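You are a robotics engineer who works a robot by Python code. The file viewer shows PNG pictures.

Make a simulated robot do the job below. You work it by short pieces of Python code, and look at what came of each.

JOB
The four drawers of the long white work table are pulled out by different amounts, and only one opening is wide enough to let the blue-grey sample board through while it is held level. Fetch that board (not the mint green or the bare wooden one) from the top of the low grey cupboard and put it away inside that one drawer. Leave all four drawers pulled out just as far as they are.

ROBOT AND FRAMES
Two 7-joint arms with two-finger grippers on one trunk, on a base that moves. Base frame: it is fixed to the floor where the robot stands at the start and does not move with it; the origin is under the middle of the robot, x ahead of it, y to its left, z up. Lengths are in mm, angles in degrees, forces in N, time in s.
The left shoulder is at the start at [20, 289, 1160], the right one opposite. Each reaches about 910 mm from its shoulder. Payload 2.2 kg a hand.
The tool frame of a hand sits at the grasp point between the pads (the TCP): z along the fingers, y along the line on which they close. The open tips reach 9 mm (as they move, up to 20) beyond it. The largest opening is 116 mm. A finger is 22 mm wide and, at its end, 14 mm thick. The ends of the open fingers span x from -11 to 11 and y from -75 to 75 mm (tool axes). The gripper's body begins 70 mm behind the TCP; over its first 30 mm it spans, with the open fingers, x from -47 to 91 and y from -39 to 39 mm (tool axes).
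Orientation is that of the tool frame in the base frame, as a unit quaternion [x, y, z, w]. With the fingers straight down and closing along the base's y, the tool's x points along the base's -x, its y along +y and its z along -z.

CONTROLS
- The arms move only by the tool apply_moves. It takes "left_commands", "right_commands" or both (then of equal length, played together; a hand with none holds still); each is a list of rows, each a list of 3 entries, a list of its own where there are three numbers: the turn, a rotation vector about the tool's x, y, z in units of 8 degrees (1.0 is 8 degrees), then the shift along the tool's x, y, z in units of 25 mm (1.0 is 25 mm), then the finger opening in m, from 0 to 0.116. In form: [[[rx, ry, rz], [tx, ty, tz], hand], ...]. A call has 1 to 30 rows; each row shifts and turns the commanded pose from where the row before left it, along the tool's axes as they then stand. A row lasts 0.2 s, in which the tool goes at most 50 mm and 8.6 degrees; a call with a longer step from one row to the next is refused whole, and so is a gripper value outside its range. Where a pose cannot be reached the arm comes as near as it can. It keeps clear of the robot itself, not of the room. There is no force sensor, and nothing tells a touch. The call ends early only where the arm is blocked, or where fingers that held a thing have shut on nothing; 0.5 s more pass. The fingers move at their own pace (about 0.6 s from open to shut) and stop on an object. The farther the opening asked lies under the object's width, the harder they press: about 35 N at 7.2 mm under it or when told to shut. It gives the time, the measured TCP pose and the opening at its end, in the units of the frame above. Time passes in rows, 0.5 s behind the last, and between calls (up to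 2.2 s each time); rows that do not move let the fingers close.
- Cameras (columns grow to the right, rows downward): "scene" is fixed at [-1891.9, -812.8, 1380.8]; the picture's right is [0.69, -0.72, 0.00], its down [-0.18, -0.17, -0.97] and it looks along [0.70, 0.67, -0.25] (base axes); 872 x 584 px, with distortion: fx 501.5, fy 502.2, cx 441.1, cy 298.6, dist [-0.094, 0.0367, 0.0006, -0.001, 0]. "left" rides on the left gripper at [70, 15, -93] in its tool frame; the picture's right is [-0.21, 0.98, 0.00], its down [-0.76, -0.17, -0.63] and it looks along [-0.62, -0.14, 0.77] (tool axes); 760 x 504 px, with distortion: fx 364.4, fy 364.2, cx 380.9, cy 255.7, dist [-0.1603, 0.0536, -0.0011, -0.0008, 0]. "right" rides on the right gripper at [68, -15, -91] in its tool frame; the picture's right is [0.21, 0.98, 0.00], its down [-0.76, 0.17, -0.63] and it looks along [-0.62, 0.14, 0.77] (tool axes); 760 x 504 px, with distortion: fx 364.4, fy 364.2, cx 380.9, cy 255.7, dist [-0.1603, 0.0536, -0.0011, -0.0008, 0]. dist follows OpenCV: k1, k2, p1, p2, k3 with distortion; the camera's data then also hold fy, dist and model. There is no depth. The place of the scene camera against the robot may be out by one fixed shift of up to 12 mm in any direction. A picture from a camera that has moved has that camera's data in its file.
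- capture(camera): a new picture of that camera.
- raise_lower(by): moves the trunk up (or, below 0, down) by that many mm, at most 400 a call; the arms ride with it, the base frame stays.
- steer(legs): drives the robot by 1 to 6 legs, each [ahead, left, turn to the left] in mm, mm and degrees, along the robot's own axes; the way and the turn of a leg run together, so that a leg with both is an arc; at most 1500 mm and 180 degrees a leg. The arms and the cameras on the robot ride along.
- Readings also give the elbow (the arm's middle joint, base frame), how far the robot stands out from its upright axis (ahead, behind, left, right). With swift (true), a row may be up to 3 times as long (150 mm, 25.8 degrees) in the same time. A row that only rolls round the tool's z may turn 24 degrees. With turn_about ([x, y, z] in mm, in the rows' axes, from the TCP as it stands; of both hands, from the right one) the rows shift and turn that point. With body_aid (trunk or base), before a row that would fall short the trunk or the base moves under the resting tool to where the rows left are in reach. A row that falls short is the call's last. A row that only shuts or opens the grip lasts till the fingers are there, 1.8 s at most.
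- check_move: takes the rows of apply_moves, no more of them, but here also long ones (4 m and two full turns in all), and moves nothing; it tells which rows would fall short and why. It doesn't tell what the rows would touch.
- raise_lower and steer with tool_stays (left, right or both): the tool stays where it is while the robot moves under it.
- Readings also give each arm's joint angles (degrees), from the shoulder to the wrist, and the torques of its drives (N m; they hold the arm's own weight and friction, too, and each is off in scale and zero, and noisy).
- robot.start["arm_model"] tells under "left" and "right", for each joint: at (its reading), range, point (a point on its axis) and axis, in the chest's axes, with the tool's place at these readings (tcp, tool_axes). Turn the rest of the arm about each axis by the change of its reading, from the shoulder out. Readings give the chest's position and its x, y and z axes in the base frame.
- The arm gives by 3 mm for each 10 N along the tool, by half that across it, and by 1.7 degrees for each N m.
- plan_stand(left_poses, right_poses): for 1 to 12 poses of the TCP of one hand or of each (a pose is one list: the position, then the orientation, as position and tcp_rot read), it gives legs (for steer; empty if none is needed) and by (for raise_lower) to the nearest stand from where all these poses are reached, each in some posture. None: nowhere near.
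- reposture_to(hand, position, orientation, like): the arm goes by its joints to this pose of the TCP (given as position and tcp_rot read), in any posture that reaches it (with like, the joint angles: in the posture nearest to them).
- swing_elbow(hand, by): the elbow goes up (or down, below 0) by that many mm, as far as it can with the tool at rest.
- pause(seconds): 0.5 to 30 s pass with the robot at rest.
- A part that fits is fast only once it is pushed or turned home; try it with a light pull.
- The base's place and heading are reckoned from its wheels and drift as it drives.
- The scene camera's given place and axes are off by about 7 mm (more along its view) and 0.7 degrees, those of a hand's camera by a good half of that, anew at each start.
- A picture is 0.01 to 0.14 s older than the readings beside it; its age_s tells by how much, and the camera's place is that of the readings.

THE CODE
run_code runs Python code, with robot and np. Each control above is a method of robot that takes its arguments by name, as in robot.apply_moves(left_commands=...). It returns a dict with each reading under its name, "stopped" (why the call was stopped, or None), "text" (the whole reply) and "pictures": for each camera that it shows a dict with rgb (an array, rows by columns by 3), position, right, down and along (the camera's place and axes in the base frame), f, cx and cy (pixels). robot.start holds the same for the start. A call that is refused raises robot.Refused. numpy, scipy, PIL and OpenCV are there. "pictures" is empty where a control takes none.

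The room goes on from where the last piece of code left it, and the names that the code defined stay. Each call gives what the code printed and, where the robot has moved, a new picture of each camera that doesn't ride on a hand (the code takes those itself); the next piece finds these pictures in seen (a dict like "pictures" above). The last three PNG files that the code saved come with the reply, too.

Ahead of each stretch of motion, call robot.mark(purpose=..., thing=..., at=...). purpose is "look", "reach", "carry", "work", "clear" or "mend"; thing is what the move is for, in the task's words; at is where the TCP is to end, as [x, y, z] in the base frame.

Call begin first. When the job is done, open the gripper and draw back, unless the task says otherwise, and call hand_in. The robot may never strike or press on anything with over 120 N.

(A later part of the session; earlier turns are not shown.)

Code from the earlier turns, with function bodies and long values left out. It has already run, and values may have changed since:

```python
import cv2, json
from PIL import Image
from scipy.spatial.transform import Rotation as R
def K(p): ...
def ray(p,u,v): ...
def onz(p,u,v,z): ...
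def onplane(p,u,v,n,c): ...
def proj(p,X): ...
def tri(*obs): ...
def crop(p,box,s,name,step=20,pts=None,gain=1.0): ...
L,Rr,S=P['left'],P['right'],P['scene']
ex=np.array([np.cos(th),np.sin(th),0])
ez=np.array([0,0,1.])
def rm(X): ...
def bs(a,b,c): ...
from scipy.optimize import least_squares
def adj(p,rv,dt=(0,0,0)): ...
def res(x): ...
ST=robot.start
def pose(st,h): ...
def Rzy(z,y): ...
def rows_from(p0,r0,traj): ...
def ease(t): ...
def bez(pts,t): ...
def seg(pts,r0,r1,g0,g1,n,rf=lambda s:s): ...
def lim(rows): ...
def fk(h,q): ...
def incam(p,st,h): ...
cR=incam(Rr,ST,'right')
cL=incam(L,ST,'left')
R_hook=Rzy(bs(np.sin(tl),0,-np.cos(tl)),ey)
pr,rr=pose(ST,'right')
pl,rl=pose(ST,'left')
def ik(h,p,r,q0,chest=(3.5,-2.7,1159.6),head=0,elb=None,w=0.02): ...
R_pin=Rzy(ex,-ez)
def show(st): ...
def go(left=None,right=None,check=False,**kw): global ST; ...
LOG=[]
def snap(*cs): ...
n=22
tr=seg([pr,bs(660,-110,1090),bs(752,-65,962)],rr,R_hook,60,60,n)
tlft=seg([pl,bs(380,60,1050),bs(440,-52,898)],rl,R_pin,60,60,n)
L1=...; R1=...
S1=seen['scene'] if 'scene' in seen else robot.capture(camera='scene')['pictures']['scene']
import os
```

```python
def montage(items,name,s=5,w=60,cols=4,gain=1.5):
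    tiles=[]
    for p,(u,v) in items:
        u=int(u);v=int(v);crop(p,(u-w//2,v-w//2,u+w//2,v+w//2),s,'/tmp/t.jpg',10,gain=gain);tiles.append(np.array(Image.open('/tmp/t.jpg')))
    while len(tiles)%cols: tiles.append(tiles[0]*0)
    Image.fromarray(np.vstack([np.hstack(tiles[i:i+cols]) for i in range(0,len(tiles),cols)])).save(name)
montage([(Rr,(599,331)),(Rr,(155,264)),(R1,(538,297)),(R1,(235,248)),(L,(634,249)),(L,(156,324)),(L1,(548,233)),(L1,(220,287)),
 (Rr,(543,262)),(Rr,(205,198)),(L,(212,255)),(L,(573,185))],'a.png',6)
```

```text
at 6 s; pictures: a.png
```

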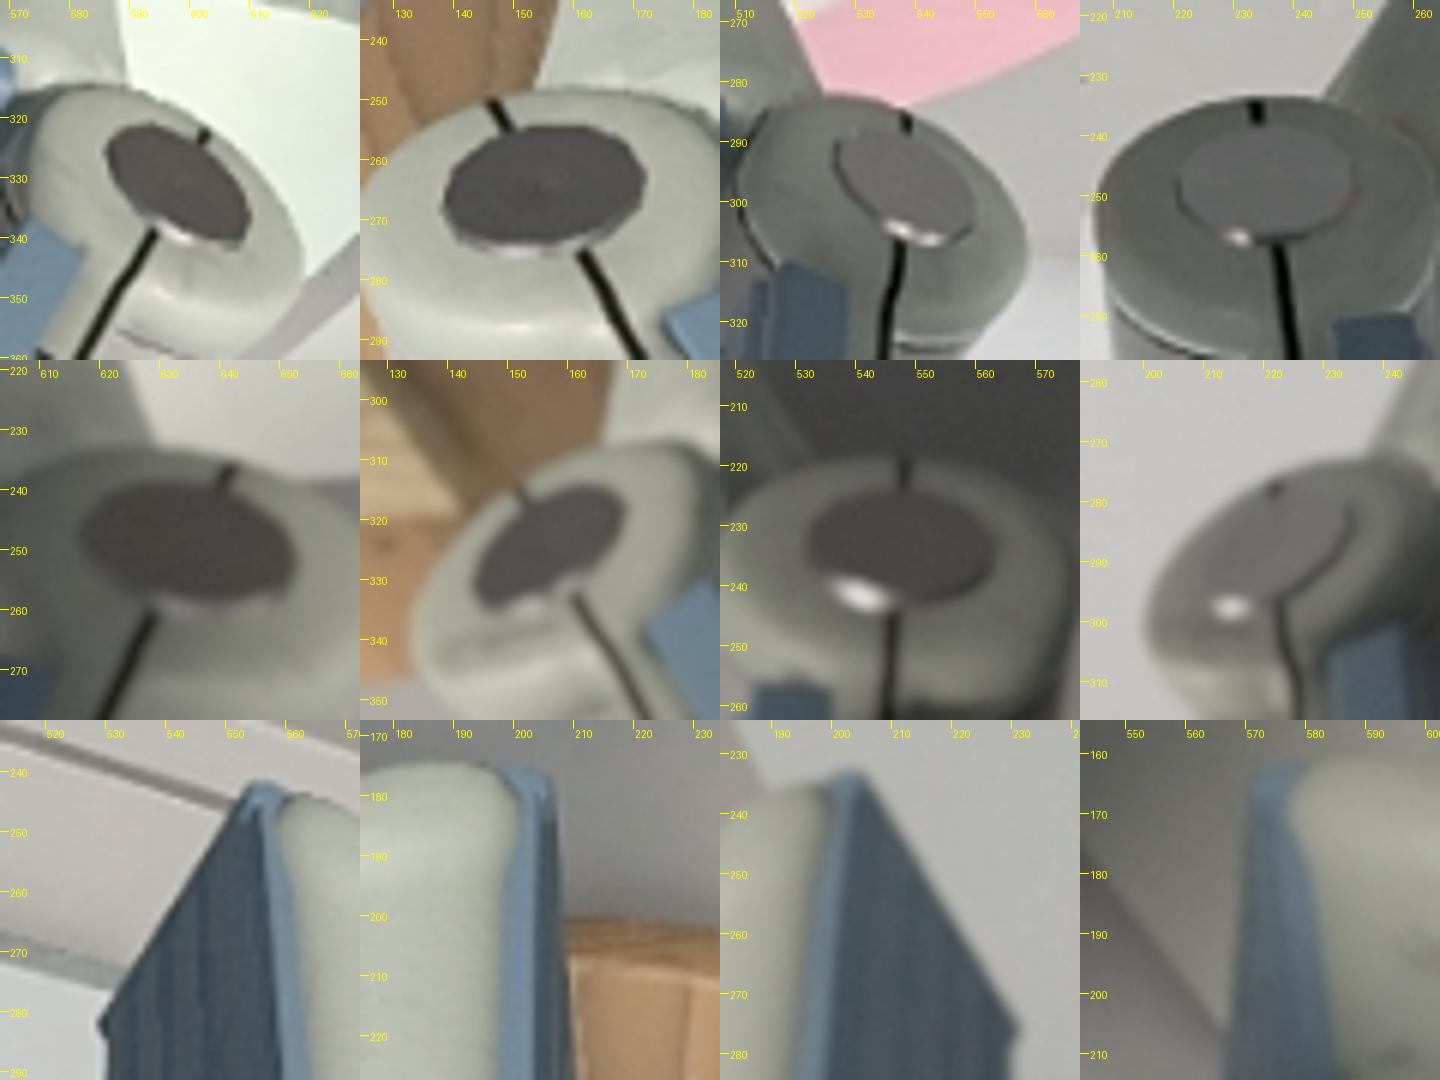

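```python
ST0=robot.start;ST1=ST
shots={'L0':(L,ST0,'left'),'R0':(Rr,ST0,'right'),'L1':(L1,ST1,'left'),'R1':(R1,ST1,'right')}
for k,(p,st,h) in shots.items(): print(k,incam(p,st,h)['position'],incam(p,st,h)['along'].round(4).tolist())
CAM={'left':cL,'right':cR}
class V:
    def __init__(s): s.x=[];s.i={};s.sd=[]
    def add(s,n,v,sd=1e4):
        v=np.atleast_1d(np.array(v,float));s.i[n]=slice(len(s.x),len(s.x)+len(v));s.x+=list(v);s.sd+=list(np.broadcast_to(sd,v.shape))
    def d(s,x): return {n:(x[i] if i.stop-i.start>1 else x[i][0]) for n,i in s.i.items()}
def toworld(c,t,r):
    q=dict(c);q['position']=t+r.apply(c['position'])
    for k in ['right','down','along']: q[k]=r.apply(c[k])
    return q
v=V()
for h in CAM: v.add(h+'r',[0,0,0],0.3);v.add(h+'t',[0,0,0],3)
for k in shots: v.add(k+'r',[0,0,0],0.1);v.add(k+'t',[0,0,0],0.7);v.add(k+'g',0,0.5)
v.add('kn',[14,8,-38]);v.add('xt',10,1.0);v.add('zt0',8.5,1);v.add('zt1',18);v.add('H',894);v.add('T',9,1)
v.add('dim',[200,140]);v.add('b0',[640,-65,0]);v.add('b1',[625,-25,0]);v.add('m',[643,135,3])
v.add('pk1',[766,-73,1.5],[1e4,1e4,1.5]);v.add('pk2',[776,116,2],[1e4,1e4,3]);v.add('pk3',[954,-79,2],[1e4,1e4,3]);v.add('edge',[480,0])
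def corner(d,b,sx,sy,top=1):
    a=np.radians(d[b][2]);u=sx*d['dim'][0]/2;w=sy*d['dim'][1]/2
    return bs(d[b][0]+u*np.cos(a)-w*np.sin(a),d[b][1]+u*np.sin(a)+w*np.cos(a),d['H']+top*d['T'])
KN=[('R0',1,598.2,330.8),('R0',-1,155.3,264),('R1',1,538.2,297),('R1',-1,235.5,247.5),('L0',1,634.5,248.7),('L0',-1,157,324.5),('L1',1,547.5,233.7),('L1',-1,221.8,287)]
TP=[('R0',1,1,553.5,243.5),('R0',-1,1,528.7,282),('R0',1,-1,206,177),('R1',1,1,469,212.5),('R1',-1,1,450.7,254.5),('R1',1,-1,308.7,180.5),('R1',-1,-1,304.3,229),('L0',1,-1,205,234),('L0',-1,-1,231.3,276),('L0',1,1,571.5,163),('L1',1,-1,295.5,202),('L1',-1,-1,313.7,247),('L1',1,1,464,168),('L1',-1,1,467,220)]
CO=[('L0','b0',-1,-1,1,149,151.8),('L0','b0',-1,1,1,271.3,133.5),('L0','b0',1,1,1,312.8,280),('R0','b0',-1,-1,1,448.4,253.6),('R0','b0',-1,-1,0,447,248.5),('R0','b0',1,-1,1,387.3,355.3),('R0','b0',1,1,1,472,370.7),
('R1','b1',1,-1,1,322.7,33.7),('R1','b1',1,1,1,675.3,133.2),('L1','b1',-1,-1,1,331,58.7),('L1','b1',-1,1,1,392,285.3),
('L0','m',-1,-1,1,326.5,130),('L0','m',-1,1,1,468,110),('L0','m',1,-1,1,362,278),('R0','m',1,-1,1,506.5,378),('R1','m',1,-1,1,674.7,183.7),('R1','m',1,-1,0,669,165),('L1','m',-1,1,1,423,385.3)]
PO=[('L0','pk1',263.5,291),('R0','pk1',418.3,365.5),('R1','pk1',370.3,120.7),('R0','pk2',517,386.5),('R1','pk2',685,215.7),('L0','pk3',294,368),('R1','pk3',327.5,264.7)]
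ED=[('L0',300,64),('L0',400,52.3),('L0',512.5,43),('R0',140,104.5),('R0',300,150),('R0',589,243),('L1',340,0),('L1',381.5,175),('L1',432,392)]
def cams(d):
    ct={h:adj(CAM[h],np.radians(d[h+'r']),d[h+'t']) for h in CAM};cw={};tp={}
    for k,(p,st,h) in shots.items():
        t,r=pose(st,h);t=t+d[k+'t'];r=r*R.from_rotvec(np.radians(d[k+'r']));cw[k]=toworld(ct[h],t,r);tp[k]=(t,r)
    return ct,cw,tp
def resid(x):
    d=v.d(x);ct,cw,tp=cams(d);r=[]
    G=lambda k:(shots[k][1][shots[k][2]+'_grip_width']+d[k+'g'])/2
    for k,sy,a,b in KN: r+=list((proj(ct[shots[k][2]],[d['kn'][0],sy*(G(k)+d['kn'][1]),d['zt'+k[1]]+d['kn'][2]])[0]-[a,b])/0.7)
    for k,sx,sy,a,b in TP: r+=list((proj(ct[shots[k][2]],[sx*d['xt'],sy*G(k),d['zt'+k[1]]])[0]-[a,b])/1.5)
    for k,bn,sx,sy,tp_,a,b in CO: r+=list((proj(cw[k],corner(d,bn,sx,sy,tp_))[0]-[a,b])/0.7)
    for k,n_,a,b in PO: r+=list((proj(cw[k],bs(*d[n_])+[0,0,d['H']])[0]-[a,b])/0.8)
    for k,a,b in ED:
        o,dd=ray(cw[k],a,b);e0=bs(d['edge'][0],0,d['H']-0.7);ed=bs(np.radians(d['edge'][1]),1,0);n_=np.cross(e0-o,ed);n_/=np.linalg.norm(n_);r.append(n_@dd*364/1.5)
    t,rr_=tp['R1'];r+=list((proj(cw['L1'],t+rr_.apply([d['xt'],-G('R1'),d['zt1']]))[0]-[326.5,28.7])/1.0)
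    return np.r_[r,(x-np.array(v.x))/np.array(v.sd)]
s=least_squares(resid,np.array(v.x));D=v.d(s.x);sd=v.d(np.sqrt(np.diag(np.linalg.inv(s.jac.T@s.jac))))
for k in D: print(k,np.round(D[k],2).tolist(),np.round(sd[k],2).tolist())
print(s.fun[:-len(v.x)])
```

```text
L0 [ 69.2  17.  -91.7] [-0.6192, -0.1346, 0.7736]
R0 [ 68.7 -14.9 -90.1] [-0.6192, 0.1371, 0.7732]
L1 [ 67.8  15.  -93.5] [-0.6176, -0.1352, 0.7748]
R1 [ 69.3 -16.2 -87.8] [-0.6169, 0.1351, 0.7754]
leftr [0.09, -0.02, -0.34] [0.11, 0.13, 0.09]
leftt [-2.26, -0.51, 1.31] [0.42, 0.34, 0.78]
rightr [-0.13, -0.84, 0.26] [0.13, 0.15, 0.1]
rightt [6.35, -6.81, -2.4] [0.43, 0.41, 0.81]
L0r [0.16, -0.07, 0.12] [0.09, 0.09, 0.09]
L0t [-0.05, -1.24, 1.02] [0.62, 0.64, 0.64]
L0g -1.59 0.43
R0r [-0.15, -0.01, -0.23] [0.09, 0.09, 0.09]
R0t [-0.11, 1.76, 0.6] [0.64, 0.63, 0.67]
R0g -2.58 0.42
L1r [0.01, 0.12, 0.03] [0.09, 0.09, 0.09]
L1t [-0.2, -1.3, -0.4] [0.61, 0.59, 0.59]
L1g 4.25 0.34
R1r [0.02, 0.0, -0.01] [0.1, 0.1, 0.09]
R1t [0.36, 0.78, -1.21] [0.62, 0.55, 0.54]
R1g 4.01 0.34
kn [-5.97, 20.42, -22.75] [0.52, 0.44, 0.58]
xt 10.91 0.18
zt0 7.7 0.68
zt1 19.29 0.7
H 896.12 0.67
T 11.55 0.32
dim [201.34, 139.01] [0.75, 0.53]
b0 [642.98, -65.34, 0.05] [0.87, 0.74, 0.2]
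b1 [618.84, -27.05, -0.59] [0.69, 0.55, 0.15]
m [642.26, 135.25, 2.9] [0.73, 0.81, 0.23]
pk1 [766.25, -75.49, 0.76] [1.51, 0.66, 1.1]
pk2 [774.38, 113.03, 5.47] [2.82, 3.83, 2.17]
pk3 [963.77, -83.74, -0.33] [4.12, 1.14, 1.72]
edge [481.91, 0.28] [0.9, 0.18]
[  0.7  -4.1 -12.9  -3.8 -10.7  -1.3   2.6   3.8  10.3  -2.3  -0.9  -4.1
  -4.4   4.5  11.1   1.3  -0.5   0.1  -1.8   2.4  17.9   5.7  10.1   0.4
   8.8   1.6   3.9   0.4   3.1   1.2   1.   -1.3   2.2   1.3 -15.1   3.7
 -10.4  -1.1  -8.6   0.7  -1.6  -1.7  -0.4  -0.3  -0.6  -0.6  -1.1   0.3
  -0.1   0.7   0.7   1.6   0.6  -0.6   0.4   0.6   0.    0.3   0.1  -0.4
  -0.2   0.7   1.3  -1.2   1.7   1.1  -0.2  -0.    0.    0.3   1.1   0.8
   0.8  -0.4  -0.    0.1   0.   -1.2  -0.8  -0.9  -0.7  -0.7   0.4  -1.2
   0.    0.7   1.   -0.2  -0.3  -0.1  -0.9   0.6   0.5  -0.1   0.5   0.1
  -0.9  -0.4  -0.2  -0.3  -1.5  -1.1  -1.   -1.6  -1.1]
at 6 s; pictures: none, as the robot has not moved
```

```python
CAM['left']=dict(cL);CAM['left']['position']=np.array([70,15,-93.]);CAM['right']=dict(cR);CAM['right']['position']=np.array([68,-15,-91.])
for k,(p,st,h) in shots.items():
    t,r=pose(st,h);tf,M,_=fk(h,st[h+'_joint angles'])
    print(k,'read',rm(t),'from cam',rm(p['position']-r.apply(CAM[h]['position'])),'fk',rm(np.array(st['chest axes']).T@tf+st['chest position']))
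v=V()
for h in CAM: v.add(h+'r',[0,0,0],0.3);v.add(h+'t',[0,0,0],2.5)
for k in shots: v.add(k+'r',[0,0,0],0.12);v.add(k+'t',[0,0,0],1.2);v.add(k+'g',0,0.5)
v.add('kx',14);v.add('k0',[52,-36]);v.add('k1',[35,-25]);v.add('xt',10,1.0);v.add('zt0',8,1.5);v.add('zt1',18);v.add('yt0',60,3);v.add('yt1',30,2);v.add('H',894);v.add('T',10,2)
v.add('dim',[200,140]);v.add('b0',[640,-65,0]);v.add('b1',[625,-25,0]);v.add('m',[643,135,3])
v.add('pk1',[766,-73,1.5],[1e4,1e4,1.5]);v.add('pk2',[776,116,2],[1e4,1e4,3]);v.add('pk3',[954,-79,2],[1e4,1e4,3]);v.add('edge',[480,0])
def resid(x):
    d=v.d(x);ct,cw,tp=cams(d);r=[]
    for k,sy,a,b in KN: r+=list((proj(ct[shots[k][2]],[d['kx'],sy*(d['k'+k[1]][0]+d[k+'g']/2),d['k'+k[1]][1]])[0]-[a,b])/0.7)
    for k,sx,sy,a,b in TP: r+=list((proj(ct[shots[k][2]],[sx*d['xt'],sy*(d['yt'+k[1]]+d[k+'g']/2),d['zt'+k[1]]])[0]-[a,b])/1.5)
    for k,bn,sx,sy,tp_,a,b in CO: r+=list((proj(cw[k],corner(d,bn,sx,sy,tp_))[0]-[a,b])/0.7)
    for k,n_,a,b in PO: r+=list((proj(cw[k],bs(*d[n_])+[0,0,d['H']])[0]-[a,b])/0.8)
    for k,a,b in ED:
        o,dd=ray(cw[k],a,b);e0=bs(d['edge'][0],0,d['H']-0.7);ed=bs(np.radians(d['edge'][1]),1,0);n_=np.cross(e0-o,ed);n_/=np.linalg.norm(n_);r.append(n_@dd*364/1.5)
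    t,rr_=tp['R1'];r+=list((proj(cw['L1'],t+rr_.apply([d['xt'],-d['yt1'],d['zt1']]))[0]-[326.5,28.7])/1.0)
    return np.r_[r,(x-np.array(v.x))/np.array(v.sd)]
s=least_squares(resid,np.array(v.x));D=v.d(s.x);sd=v.d(np.sqrt(np.diag(np.linalg.inv(s.jac.T@s.jac))))
for k in D: print(k,np.round(D[k],2).tolist(),np.round(sd[k],2).tolist())
print(s.fun[:-len(v.x)])
CT,CW,TPP=cams(D)
t,r=TPP['R1'];print('right tip',rm(t+r.apply([D['xt'],-D['yt1'],D['zt1']])),'tcp',rm(t),'left tcp',rm(TPP['L1'][0]))
```

```text
L0 read [ 492.4  119.7 1166.6] from cam [ 493.   121.8 1165.3] fk [ 487.5  121.5 1167.4]
R0 read [ 397.3 -260.2 1118.7] from cam [ 396.6 -260.2 1117.8] fk [ 392.4 -258.7 1122. ]
L1 read [439.2 -50.8 897.8] from cam [438.7 -48.6 897.8] fk [436.1 -49.  899.4]
R1 read [750.1 -62.3 967.2] from cam [750.4 -63.4 963.8] fk [747.4 -61.4 968.5]
leftr [-0.1, 0.09, -0.15] [0.12, 0.15, 0.1]
leftt [-1.7, -1.44, -0.04] [0.79, 0.35, 1.11]
rightr [-0.19, -0.36, -0.22] [0.14, 0.17, 0.12]
rightt [6.65, -3.76, -4.38] [0.8, 0.45, 1.13]
L0r [-0.0, -0.0, -0.02] [0.11, 0.11, 0.11]
L0t [-0.03, 0.15, 0.13] [0.95, 1.02, 1.01]
L0g 0.07 0.45
R0r [-0.07, -0.08, -0.01] [0.11, 0.11, 0.11]
R0t [0.85, 0.94, 1.27] [1.01, 0.99, 1.08]
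R0g -0.03 0.45
L1r [-0.0, 0.02, -0.03] [0.11, 0.11, 0.1]
L1t [0.11, -0.6, -0.27] [0.96, 0.91, 0.95]
L1g 0.0 0.41
R1r [0.02, 0.01, -0.02] [0.12, 0.12, 0.1]
R1t [-0.93, -0.49, -1.13] [1.01, 0.82, 0.82]
R1g -0.0 0.41
kx 11.93 0.67
k0 [58.35, -35.08] [0.85, 1.11]
k1 [42.28, -24.63] [0.63, 1.17]
xt 10.46 0.2
zt0 8.6 1.01
zt1 17.96 1.07
yt0 62.44 0.71
yt1 29.64 0.39
H 898.86 0.99
T 11.8 0.34
dim [198.85, 137.65] [0.91, 0.64]
b0 [638.51, -63.66, 0.13] [1.19, 0.93, 0.21]
b1 [615.87, -27.08, 0.08] [1.05, 0.83, 0.18]
m [638.11, 134.92, 2.81] [1.1, 1.07, 0.24]
pk1 [761.04, -73.49, 1.45] [1.75, 0.92, 1.11]
pk2 [769.42, 114.89, 4.1] [2.94, 3.86, 2.17]
pk3 [952.9, -80.31, 0.19] [4.29, 1.36, 1.76]
edge [479.65, 0.12] [1.2, 0.2]
[-0.3  0.2 -0.2 -0.   0.2 -0.2  0.1  0.  -0.1  0.4 -0.3 -0.5 -0.1 -0.8
  0.3  1.   0.3 -0.6 -0.   0.2  0.1  0.2  0.1 -0.3 -0.1 -0.1  0.4  0.3
 -0.3 -0.3  0.  -0.4  0.1  0.1  0.1  0.8 -0.1 -0.5  0.3 -0.1 -0.3  0.4
  0.7 -0.2 -0.  -0.1 -0.7  0.1  0.3  0.1  0.4  1.1  0.2 -1.2  0.2  0.5
 -0.5  0.5 -0.2 -0.2  0.3  0.5  0.9 -0.5  1.2  0.1  0.4 -0.1 -0.5  0.1
  1.2  0.2 -0.3  0.2  0.1  0.7 -0.3 -1.4 -0.3 -0.2 -0.3 -0.  -0.1 -0.5
  0.1  0.2  0.6 -0.1 -0.2 -0.1 -0.2 -0.1  0.1  0.2  0.3  0.2 -0.5 -0.2
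 -0.2 -0.6 -1.5 -0.9 -0.5 -0.8  0.1]
right tip [748.4 -92.5 945.2] tcp [749.2 -62.9 966.1] left tcp [439.4 -51.4 897.5]
at 6 s; pictures: none, as the robot has not moved
```

```python
EST={'left':(TPP['L1'][0],pose(ST,'left')[1]),'right':(TPP['R1'][0]-[0,0,0.5],pose(ST,'right')[1])}
def go(left=None,right=None,check=False,**kw):
    global ST
    a={}
    for h,t in [('left',left),('right',right)]:
        if t is not None:
            a[h+'_commands']=rows_from(*EST[h],t);print(h,'max step',np.array(lim(a[h+'_commands'])))
    c=robot.check_move(**a)['text'];print(c)
    if check or c!='every row is in reach': return False
    ST=robot.apply_moves(**a,**kw);show(ST)
    for h,t in [('left',left),('right',right)]:
        if t is not None: EST[h]=(t[-1][0],t[-1][1]) if ST['stopped'] is None else pose(ST,h)
    return True
def cam(h,t=None,r=None,p=None):
    q=toworld(CT[h],EST[h][0] if t is None else t,EST[h][1] if r is None else r)
    if p is not None: q['rgb']=p['rgb']
    return q
def fromcam(p,h): return p['position']-pose(ST,h)[1].apply(CAM[h]['position'])
n=7
tr=seg([EST['right'][0],bs(733,-27,958),bs(731,-27,924.5)],EST['right'][1],R_hook,60,60,n)
tlft=seg([EST['left'][0],bs(446,-14,905.5)],EST['left'][1],R_pin,60,60,n)
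robot.mark(purpose='reach',thing='blue-grey sample board',at=bs(731,-27,924.5).round().tolist())
if go(tlft,tr):
    L2,R2=snap('left','right');print(rm(fromcam(L2,'left')),rm(fromcam(R2,'right')))
```

```text
left max step [0.  8.3]
right max step [ 0.1 12.4]
every row is in reach
t 7.9 stopped None base [-1.5, 1.1, -0.1] chest [5.9, -1.3, 1159.0] out [749.0, 275.0, 356.0, 355.0]
left room [445.6 -13.6 906.3] z [1.0, -0.001, -0.0] y [0.0, 0.0, -1.0] grip 58.3 q [87.0, -13.0, 48.1, 107.7, 2.0, 114.7, 42.1] elbow [ 345.1  223.3 1119.3] tq [23.67, -1.12, 8.25, 0.59, -0.49, 0.95, -0.08]
right room [731.9 -29.1 922.6] z [0.469, -0.004, -0.883] y [-0.001, 1.0, -0.005] grip 58.3 q [114.3, -8.9, 19.9, 61.5, -46.2, -33.8, 54.1] elbow [ 379.7 -180.  1280.4] tq [25.48, 3.25, 4.43, -6.83, -0.06, 0.51, -0.07]
[444.7 -11.6 905.7] [733.5 -28.4 920.5]
at 8 s; pictures: scene, left.png, right.png
```

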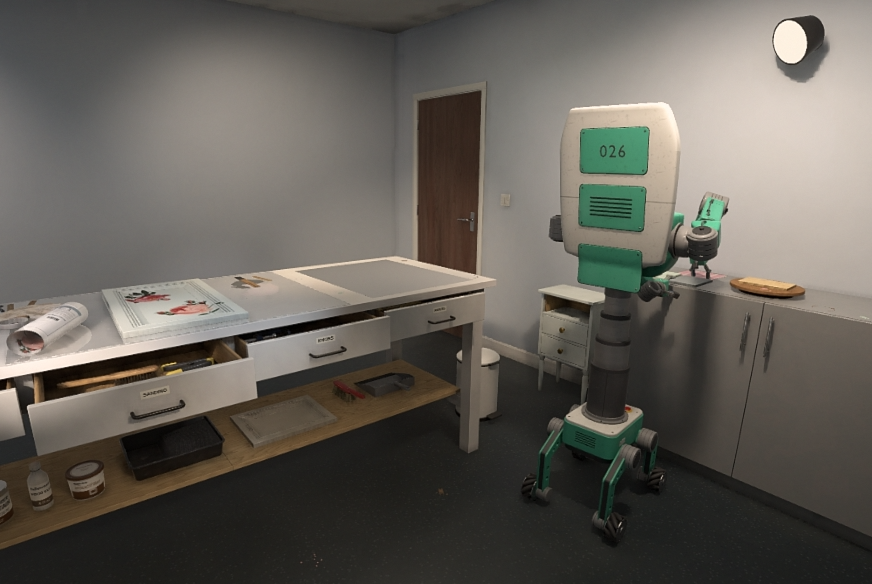

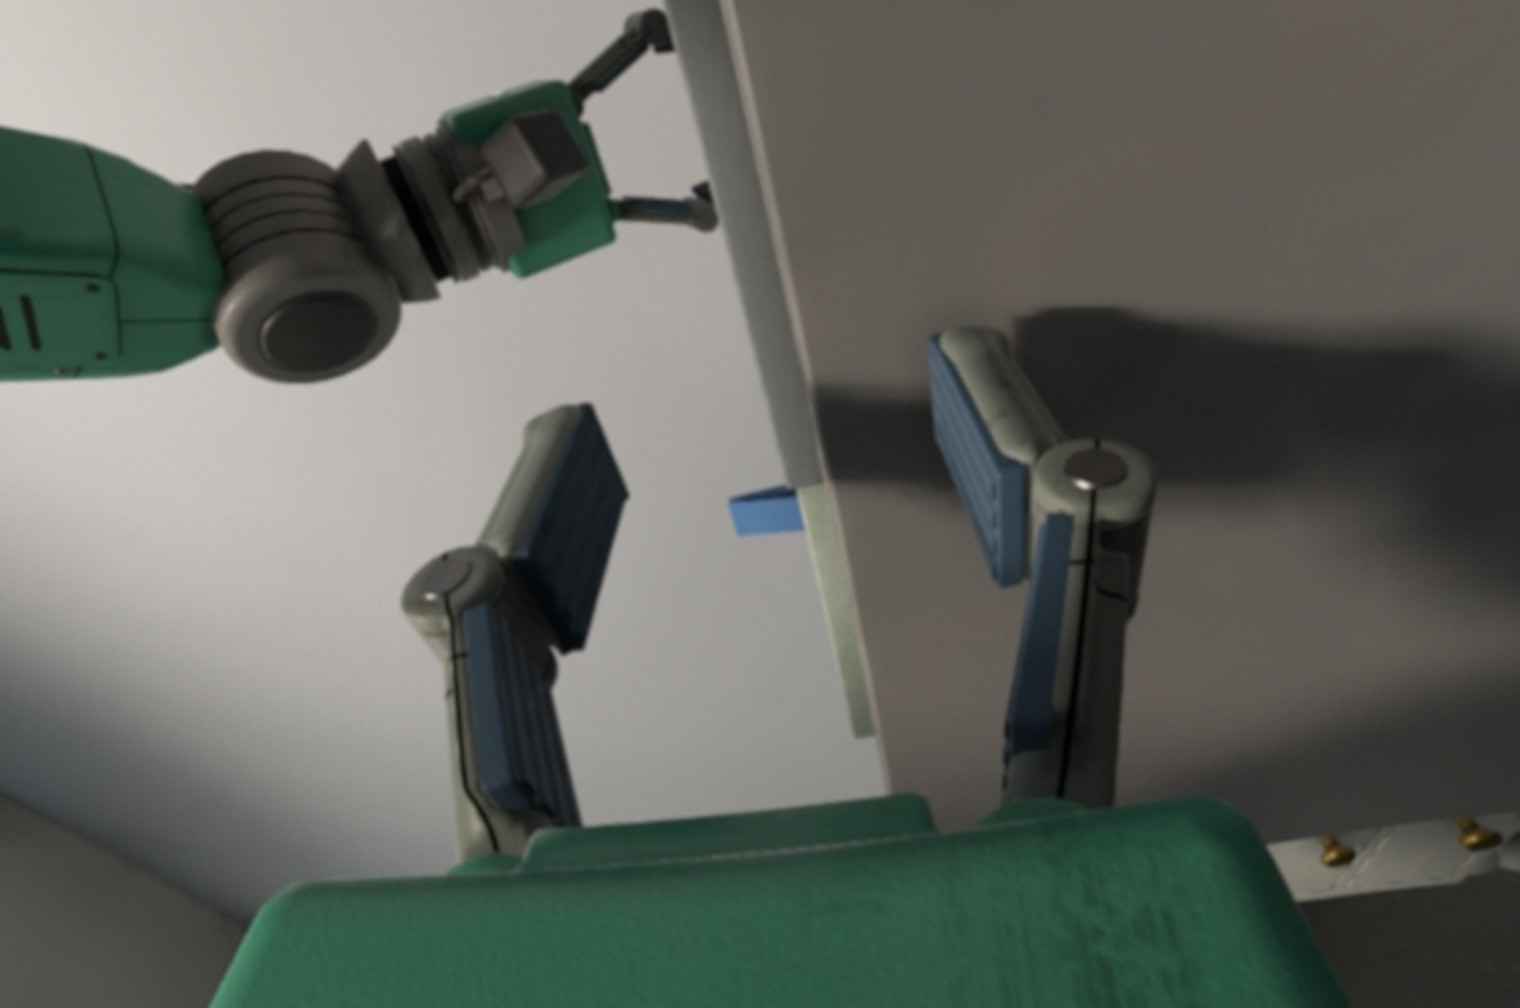

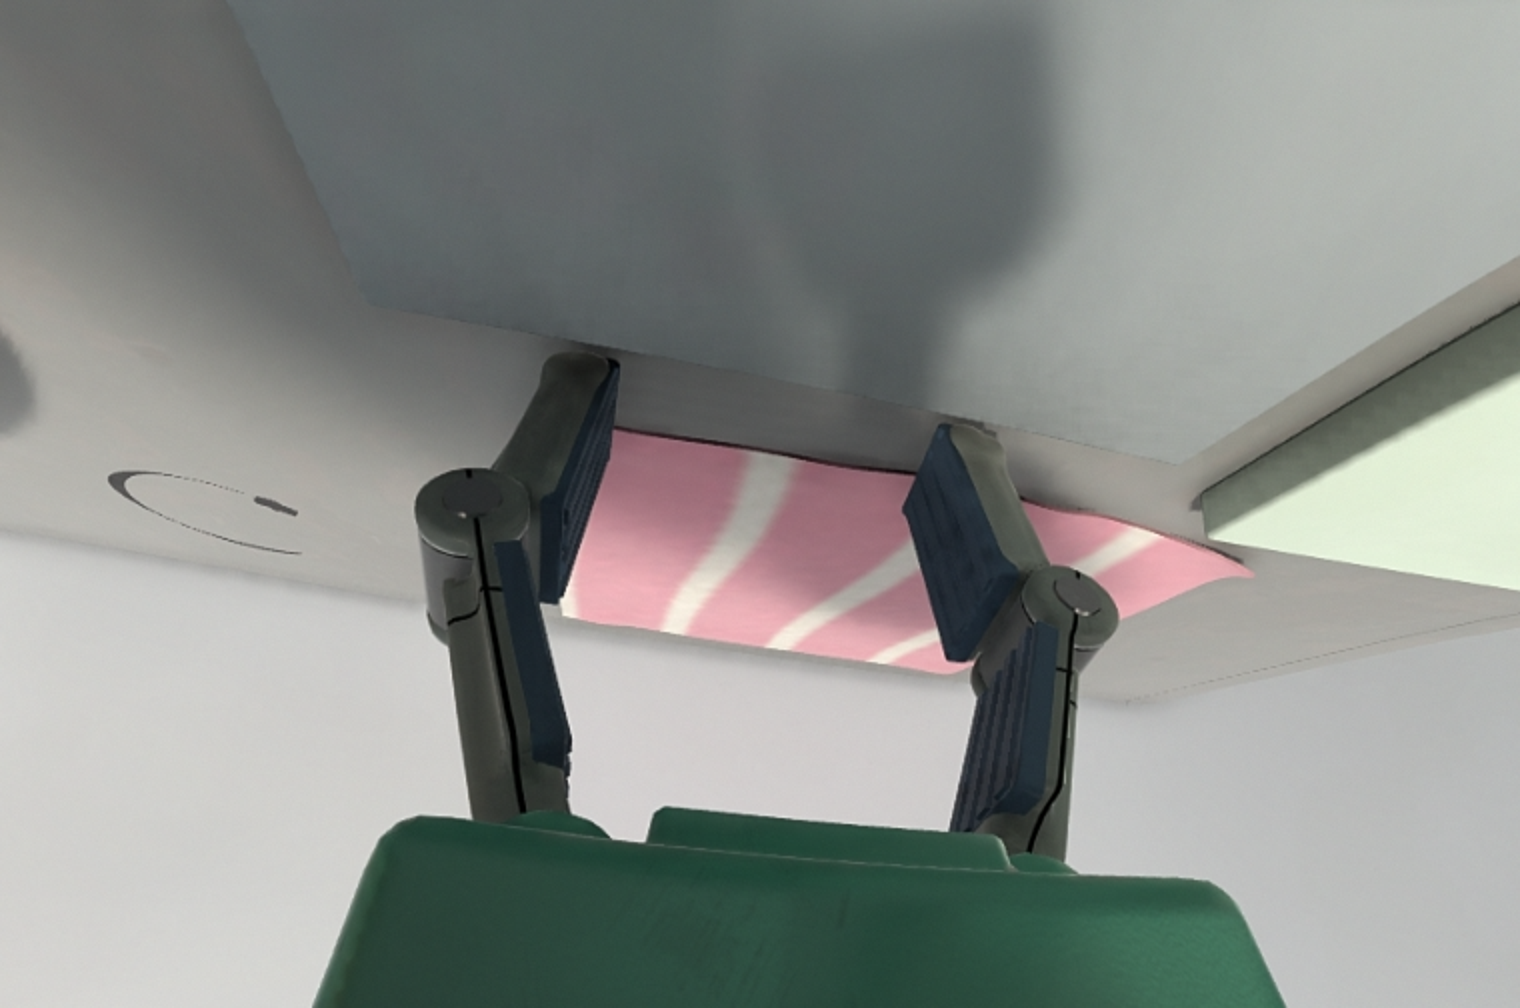

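```python
ST2=ST
c=cam('right',bs(732,-28.3,923.5),pose(ST,'right')[1])
for z in [908,911,914]:
    a,b=rm(onz(c,183,151.5,z)),rm(onz(c,591,232,z));print(z,a,b,np.linalg.norm(a-b).round(1),rm(onz(c,602.5,268.7,z)))
cl=cam('left',p=L2)
print('board nl',rm(onplane(cl,394,243.5,ex,516.5)),'edge',rm(onplane(cl,364,0,ex,480)),rm(onplane(cl,444,392,ex,480)))
tf,M,pts=fk('right',ST['right_joint angles']);off=pose(ST,'right')[0]-tf
W=pts[5]+off;E=pts[3]+off;ax=np.cross(W-E,M[:,2]);ax/=np.linalg.norm(ax)
q=np.array(ST['right_joint angles']);q2=q.copy();q2[5]+=1;ax=R.from_matrix(fk('right',q2)[1]@M.T).as_rotvec();ax/=np.linalg.norm(ax)
u=M[:,2];w=np.cross(ax,u);pp=[]
for hw in [-40,40]:
    for a in np.linspace(0,2*np.pi,30): pp.append(W+ax*hw+40*(u*np.cos(a)+w*np.sin(a)))
crop(L2,(0,0,380,220),4,'a.png',pts=proj(cl,pp))
```

```text
908 [719.3 -97.5 908. ] [718.2  44.4 908. ] 141.9 [744.8  73.3 908. ]
911 [714.8 -95.2 911. ] [713.8  40.2 911. ] 135.4 [739.1  67.7 911. ]
914 [710.2 -92.8 914. ] [709.3  36.  914. ] 128.8 [733.4  62.1 914. ]
board nl [516.5  41.1 910.6] edge [480.  -78.7 897.5] [480.  144.7 897. ]
at 8 s; pictures: a.png
```

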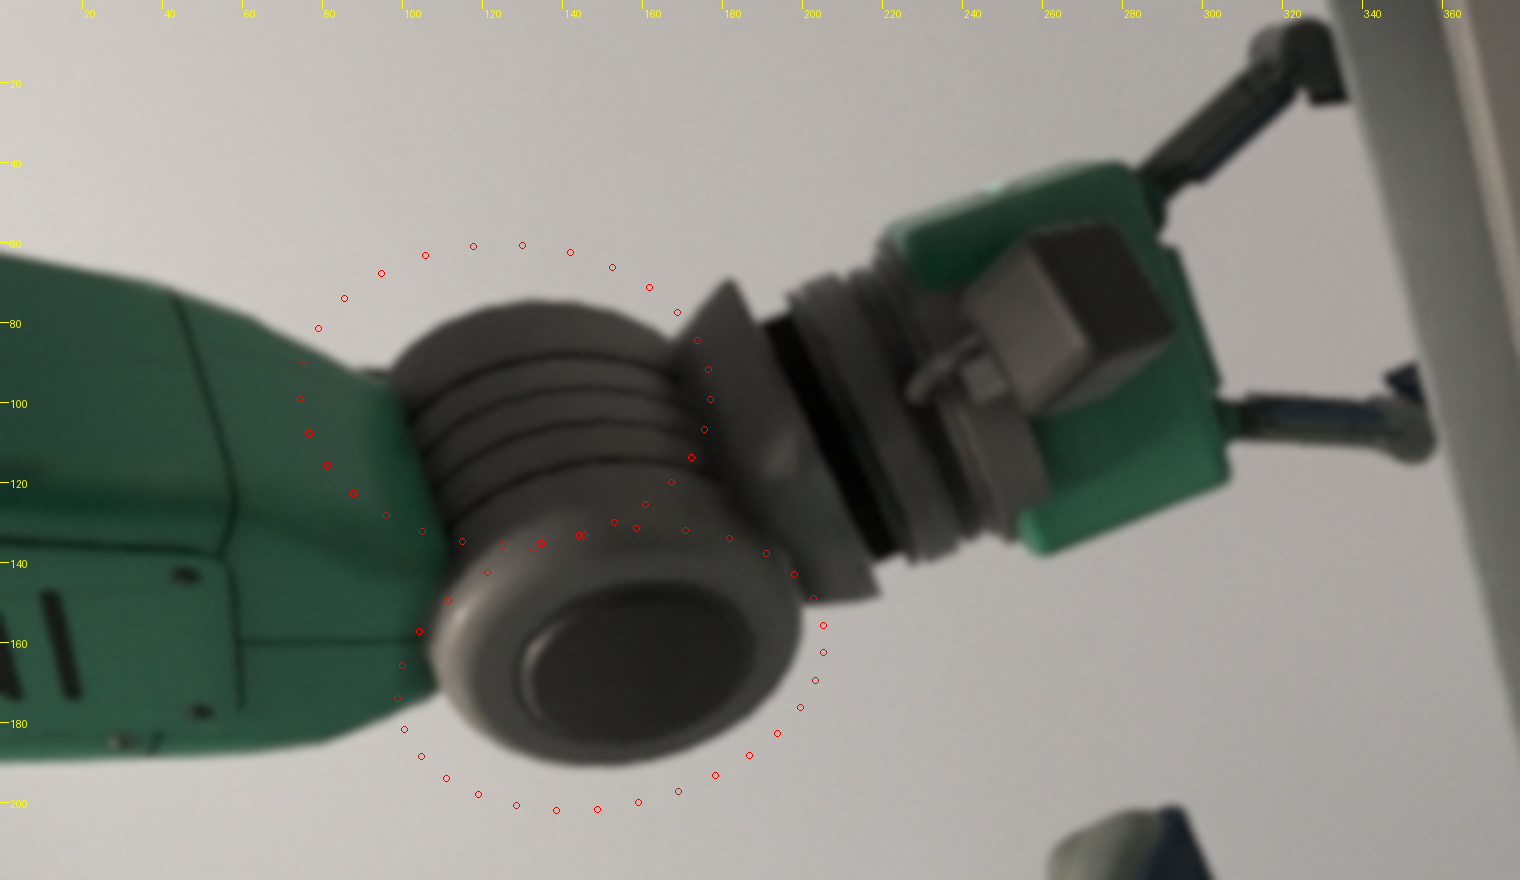

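```python
n=9
tr=seg([EST['right'][0],bs(635.5,-27,924)],R_hook,R_hook,60,60,n)
tlft=seg([EST['left'][0],bs(446,-9.5,905)],R_pin,R_pin,60,60,n)
robot.mark(purpose='work',thing='blue-grey sample board',at=bs(635.5,-27,924).round().tolist())
if go(tlft,tr):
    L3,R3=snap('left','right');ST3=ST;print(rm(fromcam(L3,'left')),rm(fromcam(R3,'right')))
```

```text
left max step [0.  0.8]
right max step [ 0.  15.9]
every row is in reach
t 10.1 stopped None base [-1.5, 1.1, -0.1] chest [3.7, 0.2, 1159.6] out [654.0, 275.0, 357.0, 360.0]
left room [445.   -8.  906.2] z [1.0, -0.001, -0.0] y [0.0, 0.0, -1.0] grip 58.7 q [87.0, -12.5, 47.8, 108.2, 1.8, 114.8, 42.3] elbow [ 347.2  226.9 1121.8] tq [25.17, 0.31, 8.16, 1.16, -0.56, 0.74, -0.12]
right room [638.  -27.7 924.3] z [0.47, -0.002, -0.883] y [-0.001, 1.0, -0.003] grip 58.7 q [128.3, -16.4, 14.1, 87.6, -47.4, -19.3, 70.1] elbow [ 332.  -140.8 1352.5] tq [19.56, 5.38, 2.66, -4.95, 0.22, -0.08, -0.13]
[445.5  -6.9 905.3] [637.  -27.7 922.7]
at 10 s; pictures: scene, left.png, right.png
```

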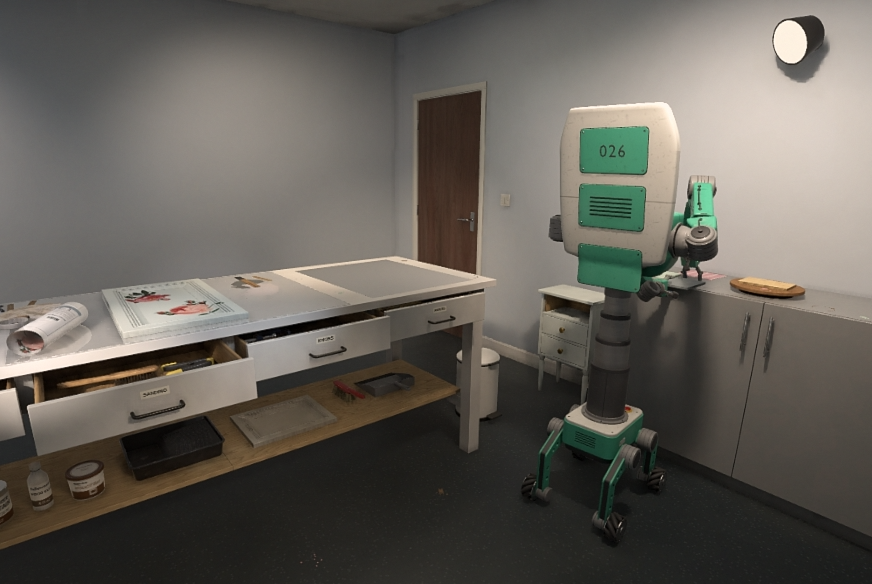

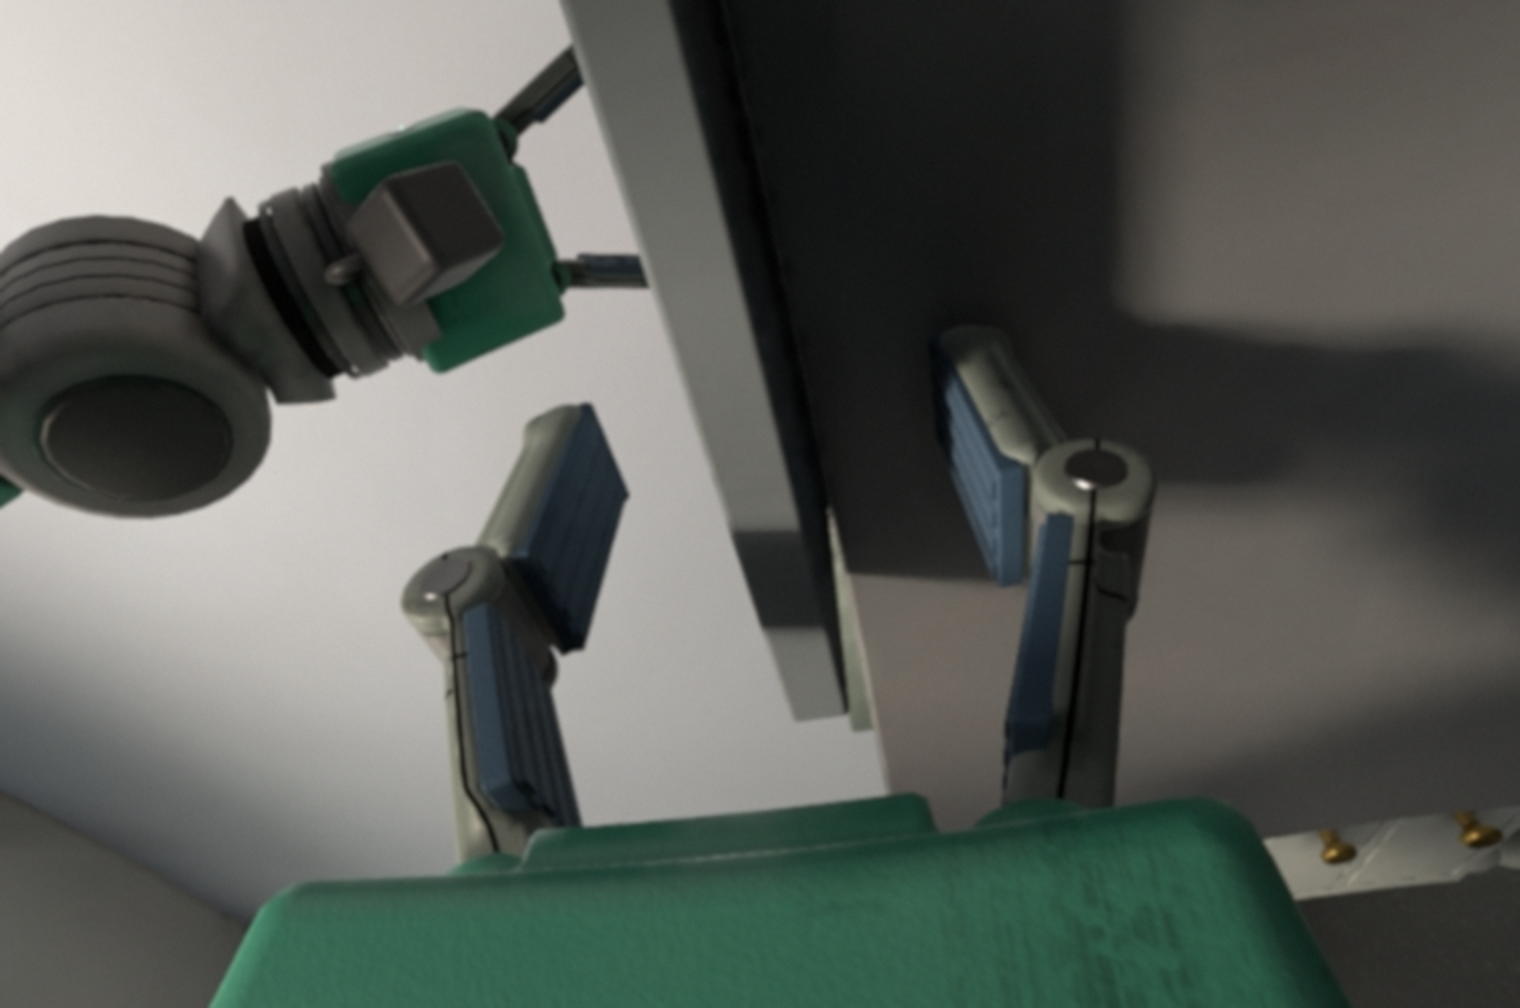

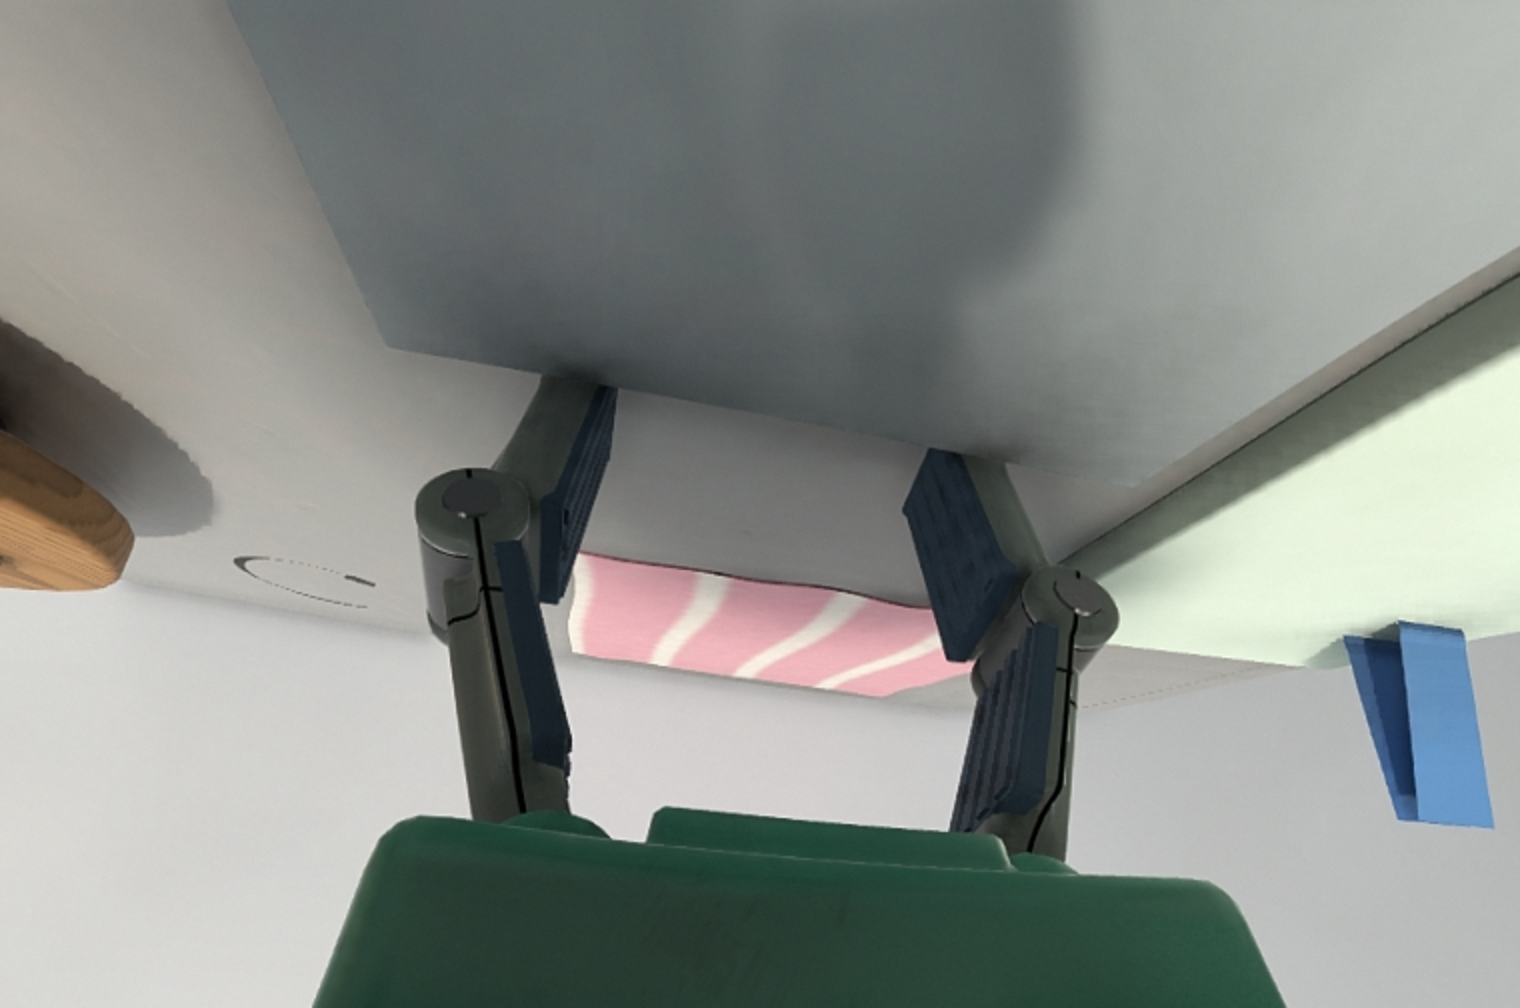

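```python
c=CT['left']
for z in [-8,-11,-14]:
    print(z,[onplane(c,*q,[0,0,1],z) for q in [(279.5,0),(334,0),(397.5,360),(423,356.5)]])
print('pad base',onplane(c,291,323,[0,1,0],-29.6),onplane(c,271,279,[0,1,0],-29.6))
cr=cam('right',bs(637,-27.5,923.5));print([rm(onz(cr,*q,909.5)) for q in [(193,172.5),(570,243.5)]])
```

```text
-8 [array([69.9, -6.7, -8. ]), array([67.2,  4. , -8. ]), array([-53.8,  -5.8,  -8. ]), array([-53.7,   4.5,  -8. ])]
-11 [array([ 69.8,  -6. , -11. ]), array([ 67.3,   4.3, -11. ]), array([-49.5,  -5.1, -11. ]), array([-49.4,   4.8, -11. ])]
-14 [array([ 69.8,  -5.3, -14. ]), array([ 67.3,   4.7, -14. ]), array([-45.2,  -4.4, -14. ]), array([-45.1,   5.1, -14. ])]
pad base [ -6.6 -29.6 -23.5] [  9.4 -29.6 -21.2]
[array([632.7, -95. , 909.5]), array([632.5,  42.9, 909.5])]
at 10 s; pictures: none, as the robot has not moved
```

```python
HD=65.;CEN=bs(-1630,-20,0);b0=np.array([-1.5,1.1,0]);Rb=R.from_euler('z',HD-6.5+0.1,degrees=True)
def tostart(p,r): return Rb.inv().apply(p-CEN)+b0,Rb.inv()*r
def Rpitch(a,yaw=0):
    a=np.radians(a);return R.from_euler('z',yaw,degrees=True)*Rzy(bs(np.cos(a),0,-np.sin(a)),-ez)
tiles=[]
cands=[((-1370,440,1120),(-0.35,0.0,-1),120),((-1370,430,1130),(-0.3,-0.08,-1),100),((-1350,440,1120),(-0.25,0.0,-1),140),((-1400,400,1130),(-0.2,0.0,-1),110)]
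def Rlook(zv,yaw): return Rzy(bs(*zv),bs(-np.sin(np.radians(yaw)),np.cos(np.radians(yaw)),0))
for t,zv,yaw in cands:
    r=Rlook(zv,yaw);c=cam('right',bs(*t),r);im=np.ascontiguousarray(R1['rgb']).copy()
    def poly(pts,col):
        pp=np.vstack([np.linspace(bs(*a),bs(*b),15) for a,b in zip(pts,pts[1:]+pts[:1])]);cv2.polylines(im,[proj(c,pp).astype(np.int32)],True,col,2)
    poly([(-1840,388,850),(-1360,388,850),(-1360,570,850),(-1840,570,850)],(255,0,0))
    poly([(-1580,410,740),(-1380,410,740),(-1380,550,740),(-1580,550,740)],(0,0,255))
    poly([(-1580,390,980),(-1380,390,980),(-1380,530,980),(-1580,530,980)],(0,255,255))
    poly([(-1900,570,900),(-1200,570,900)],(255,255,0));tiles.append(im)
    p,rs=tostart(bs(*t),r);print(p,np.degrees((R_hook.inv()*rs).magnitude()),ik('right',p,rs,ST['right_joint angles'])[:3])
Image.fromarray(np.vstack([np.hstack(tiles[:2]),np.hstack(tiles[2:])])).save('a.png')
pc,rc=tostart(bs(-1575,480,980),Rpitch(0));print(pc,rm(pc))
q=ST['left_joint angles']
for p,r,g in seg([EST['left'][0],bs(446,-9.5,990),pc],R_pin,rc,0,0,12): q,e,el,wr=ik('left',p,r,q)
print(q,e,el)
for t,a in [((-1575,500,850),0),((-1575,500,795),16),((-1580,500,760),40)]:
    q,e,el,wr=ik('left',bs(*t),Rpitch(a),q,chest=CEN+[0,0,1160],head=HD-6.5);print(q,round(e,1),rm(el),rm(wr))
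```

```text
[ 525.2  -41.1 1120. ] 70.57276400957326 (array([126.7,  12.3,  56. ,  77.2, -30. , -71. , -12. ]), np.float64(0.00737913477568076), array([ 319.2, -340.7, 1364.1]))
[ 516.1  -45.3 1130. ] 56.15369610064678 (array([129.6,   8.8,  51.9,  74.7, -25.2, -76. ,   7.8]), np.float64(0.006953818812216249), array([ 311.4, -319.8, 1379.1]))
[ 533.6  -59.2 1120. ] 86.15963439454615 (array([127.3,  12.2,  55.7,  76.7, -34.5, -73.3, -30.3]), np.float64(0.008569620181279068), array([ 317.2, -340.2, 1367.1]))
[ 476.3  -30.7 1130. ] 59.90720034884658 (array([135.2,   9.7,  53.7,  87.2, -31. , -68. ,   6.2]), np.float64(0.005506313111107468), array([ 287.8, -324.9, 1406.9]))
[475.2 161.7 980. ] [453.8 214.5 980. ]
[120.4  18.9   2.4 118.1 -80.4  78.3  89.3] 0.00031274800760334044 [ 332.5  405.1 1308.4]
[ 98.6  17.1   5.4  98.8 -81.   82.1  88.4] 0.0 [-1833.7   478.4  1182.9] [-1782.6   500.1   850. ]
[ 99.1  12.    1.7  98.7 -76.4  70.2  89.5] 0.0 [-1803.8   472.4  1187.3] [-1774.6   500.1   852.2]
[105.2   1.7  -2.9 102.1 -70.6  50.9  95. ] 0.0 [-1746.4   448.3  1226.9] [-1739.1   500.1   893.4]
at 10 s; pictures: a.png
```

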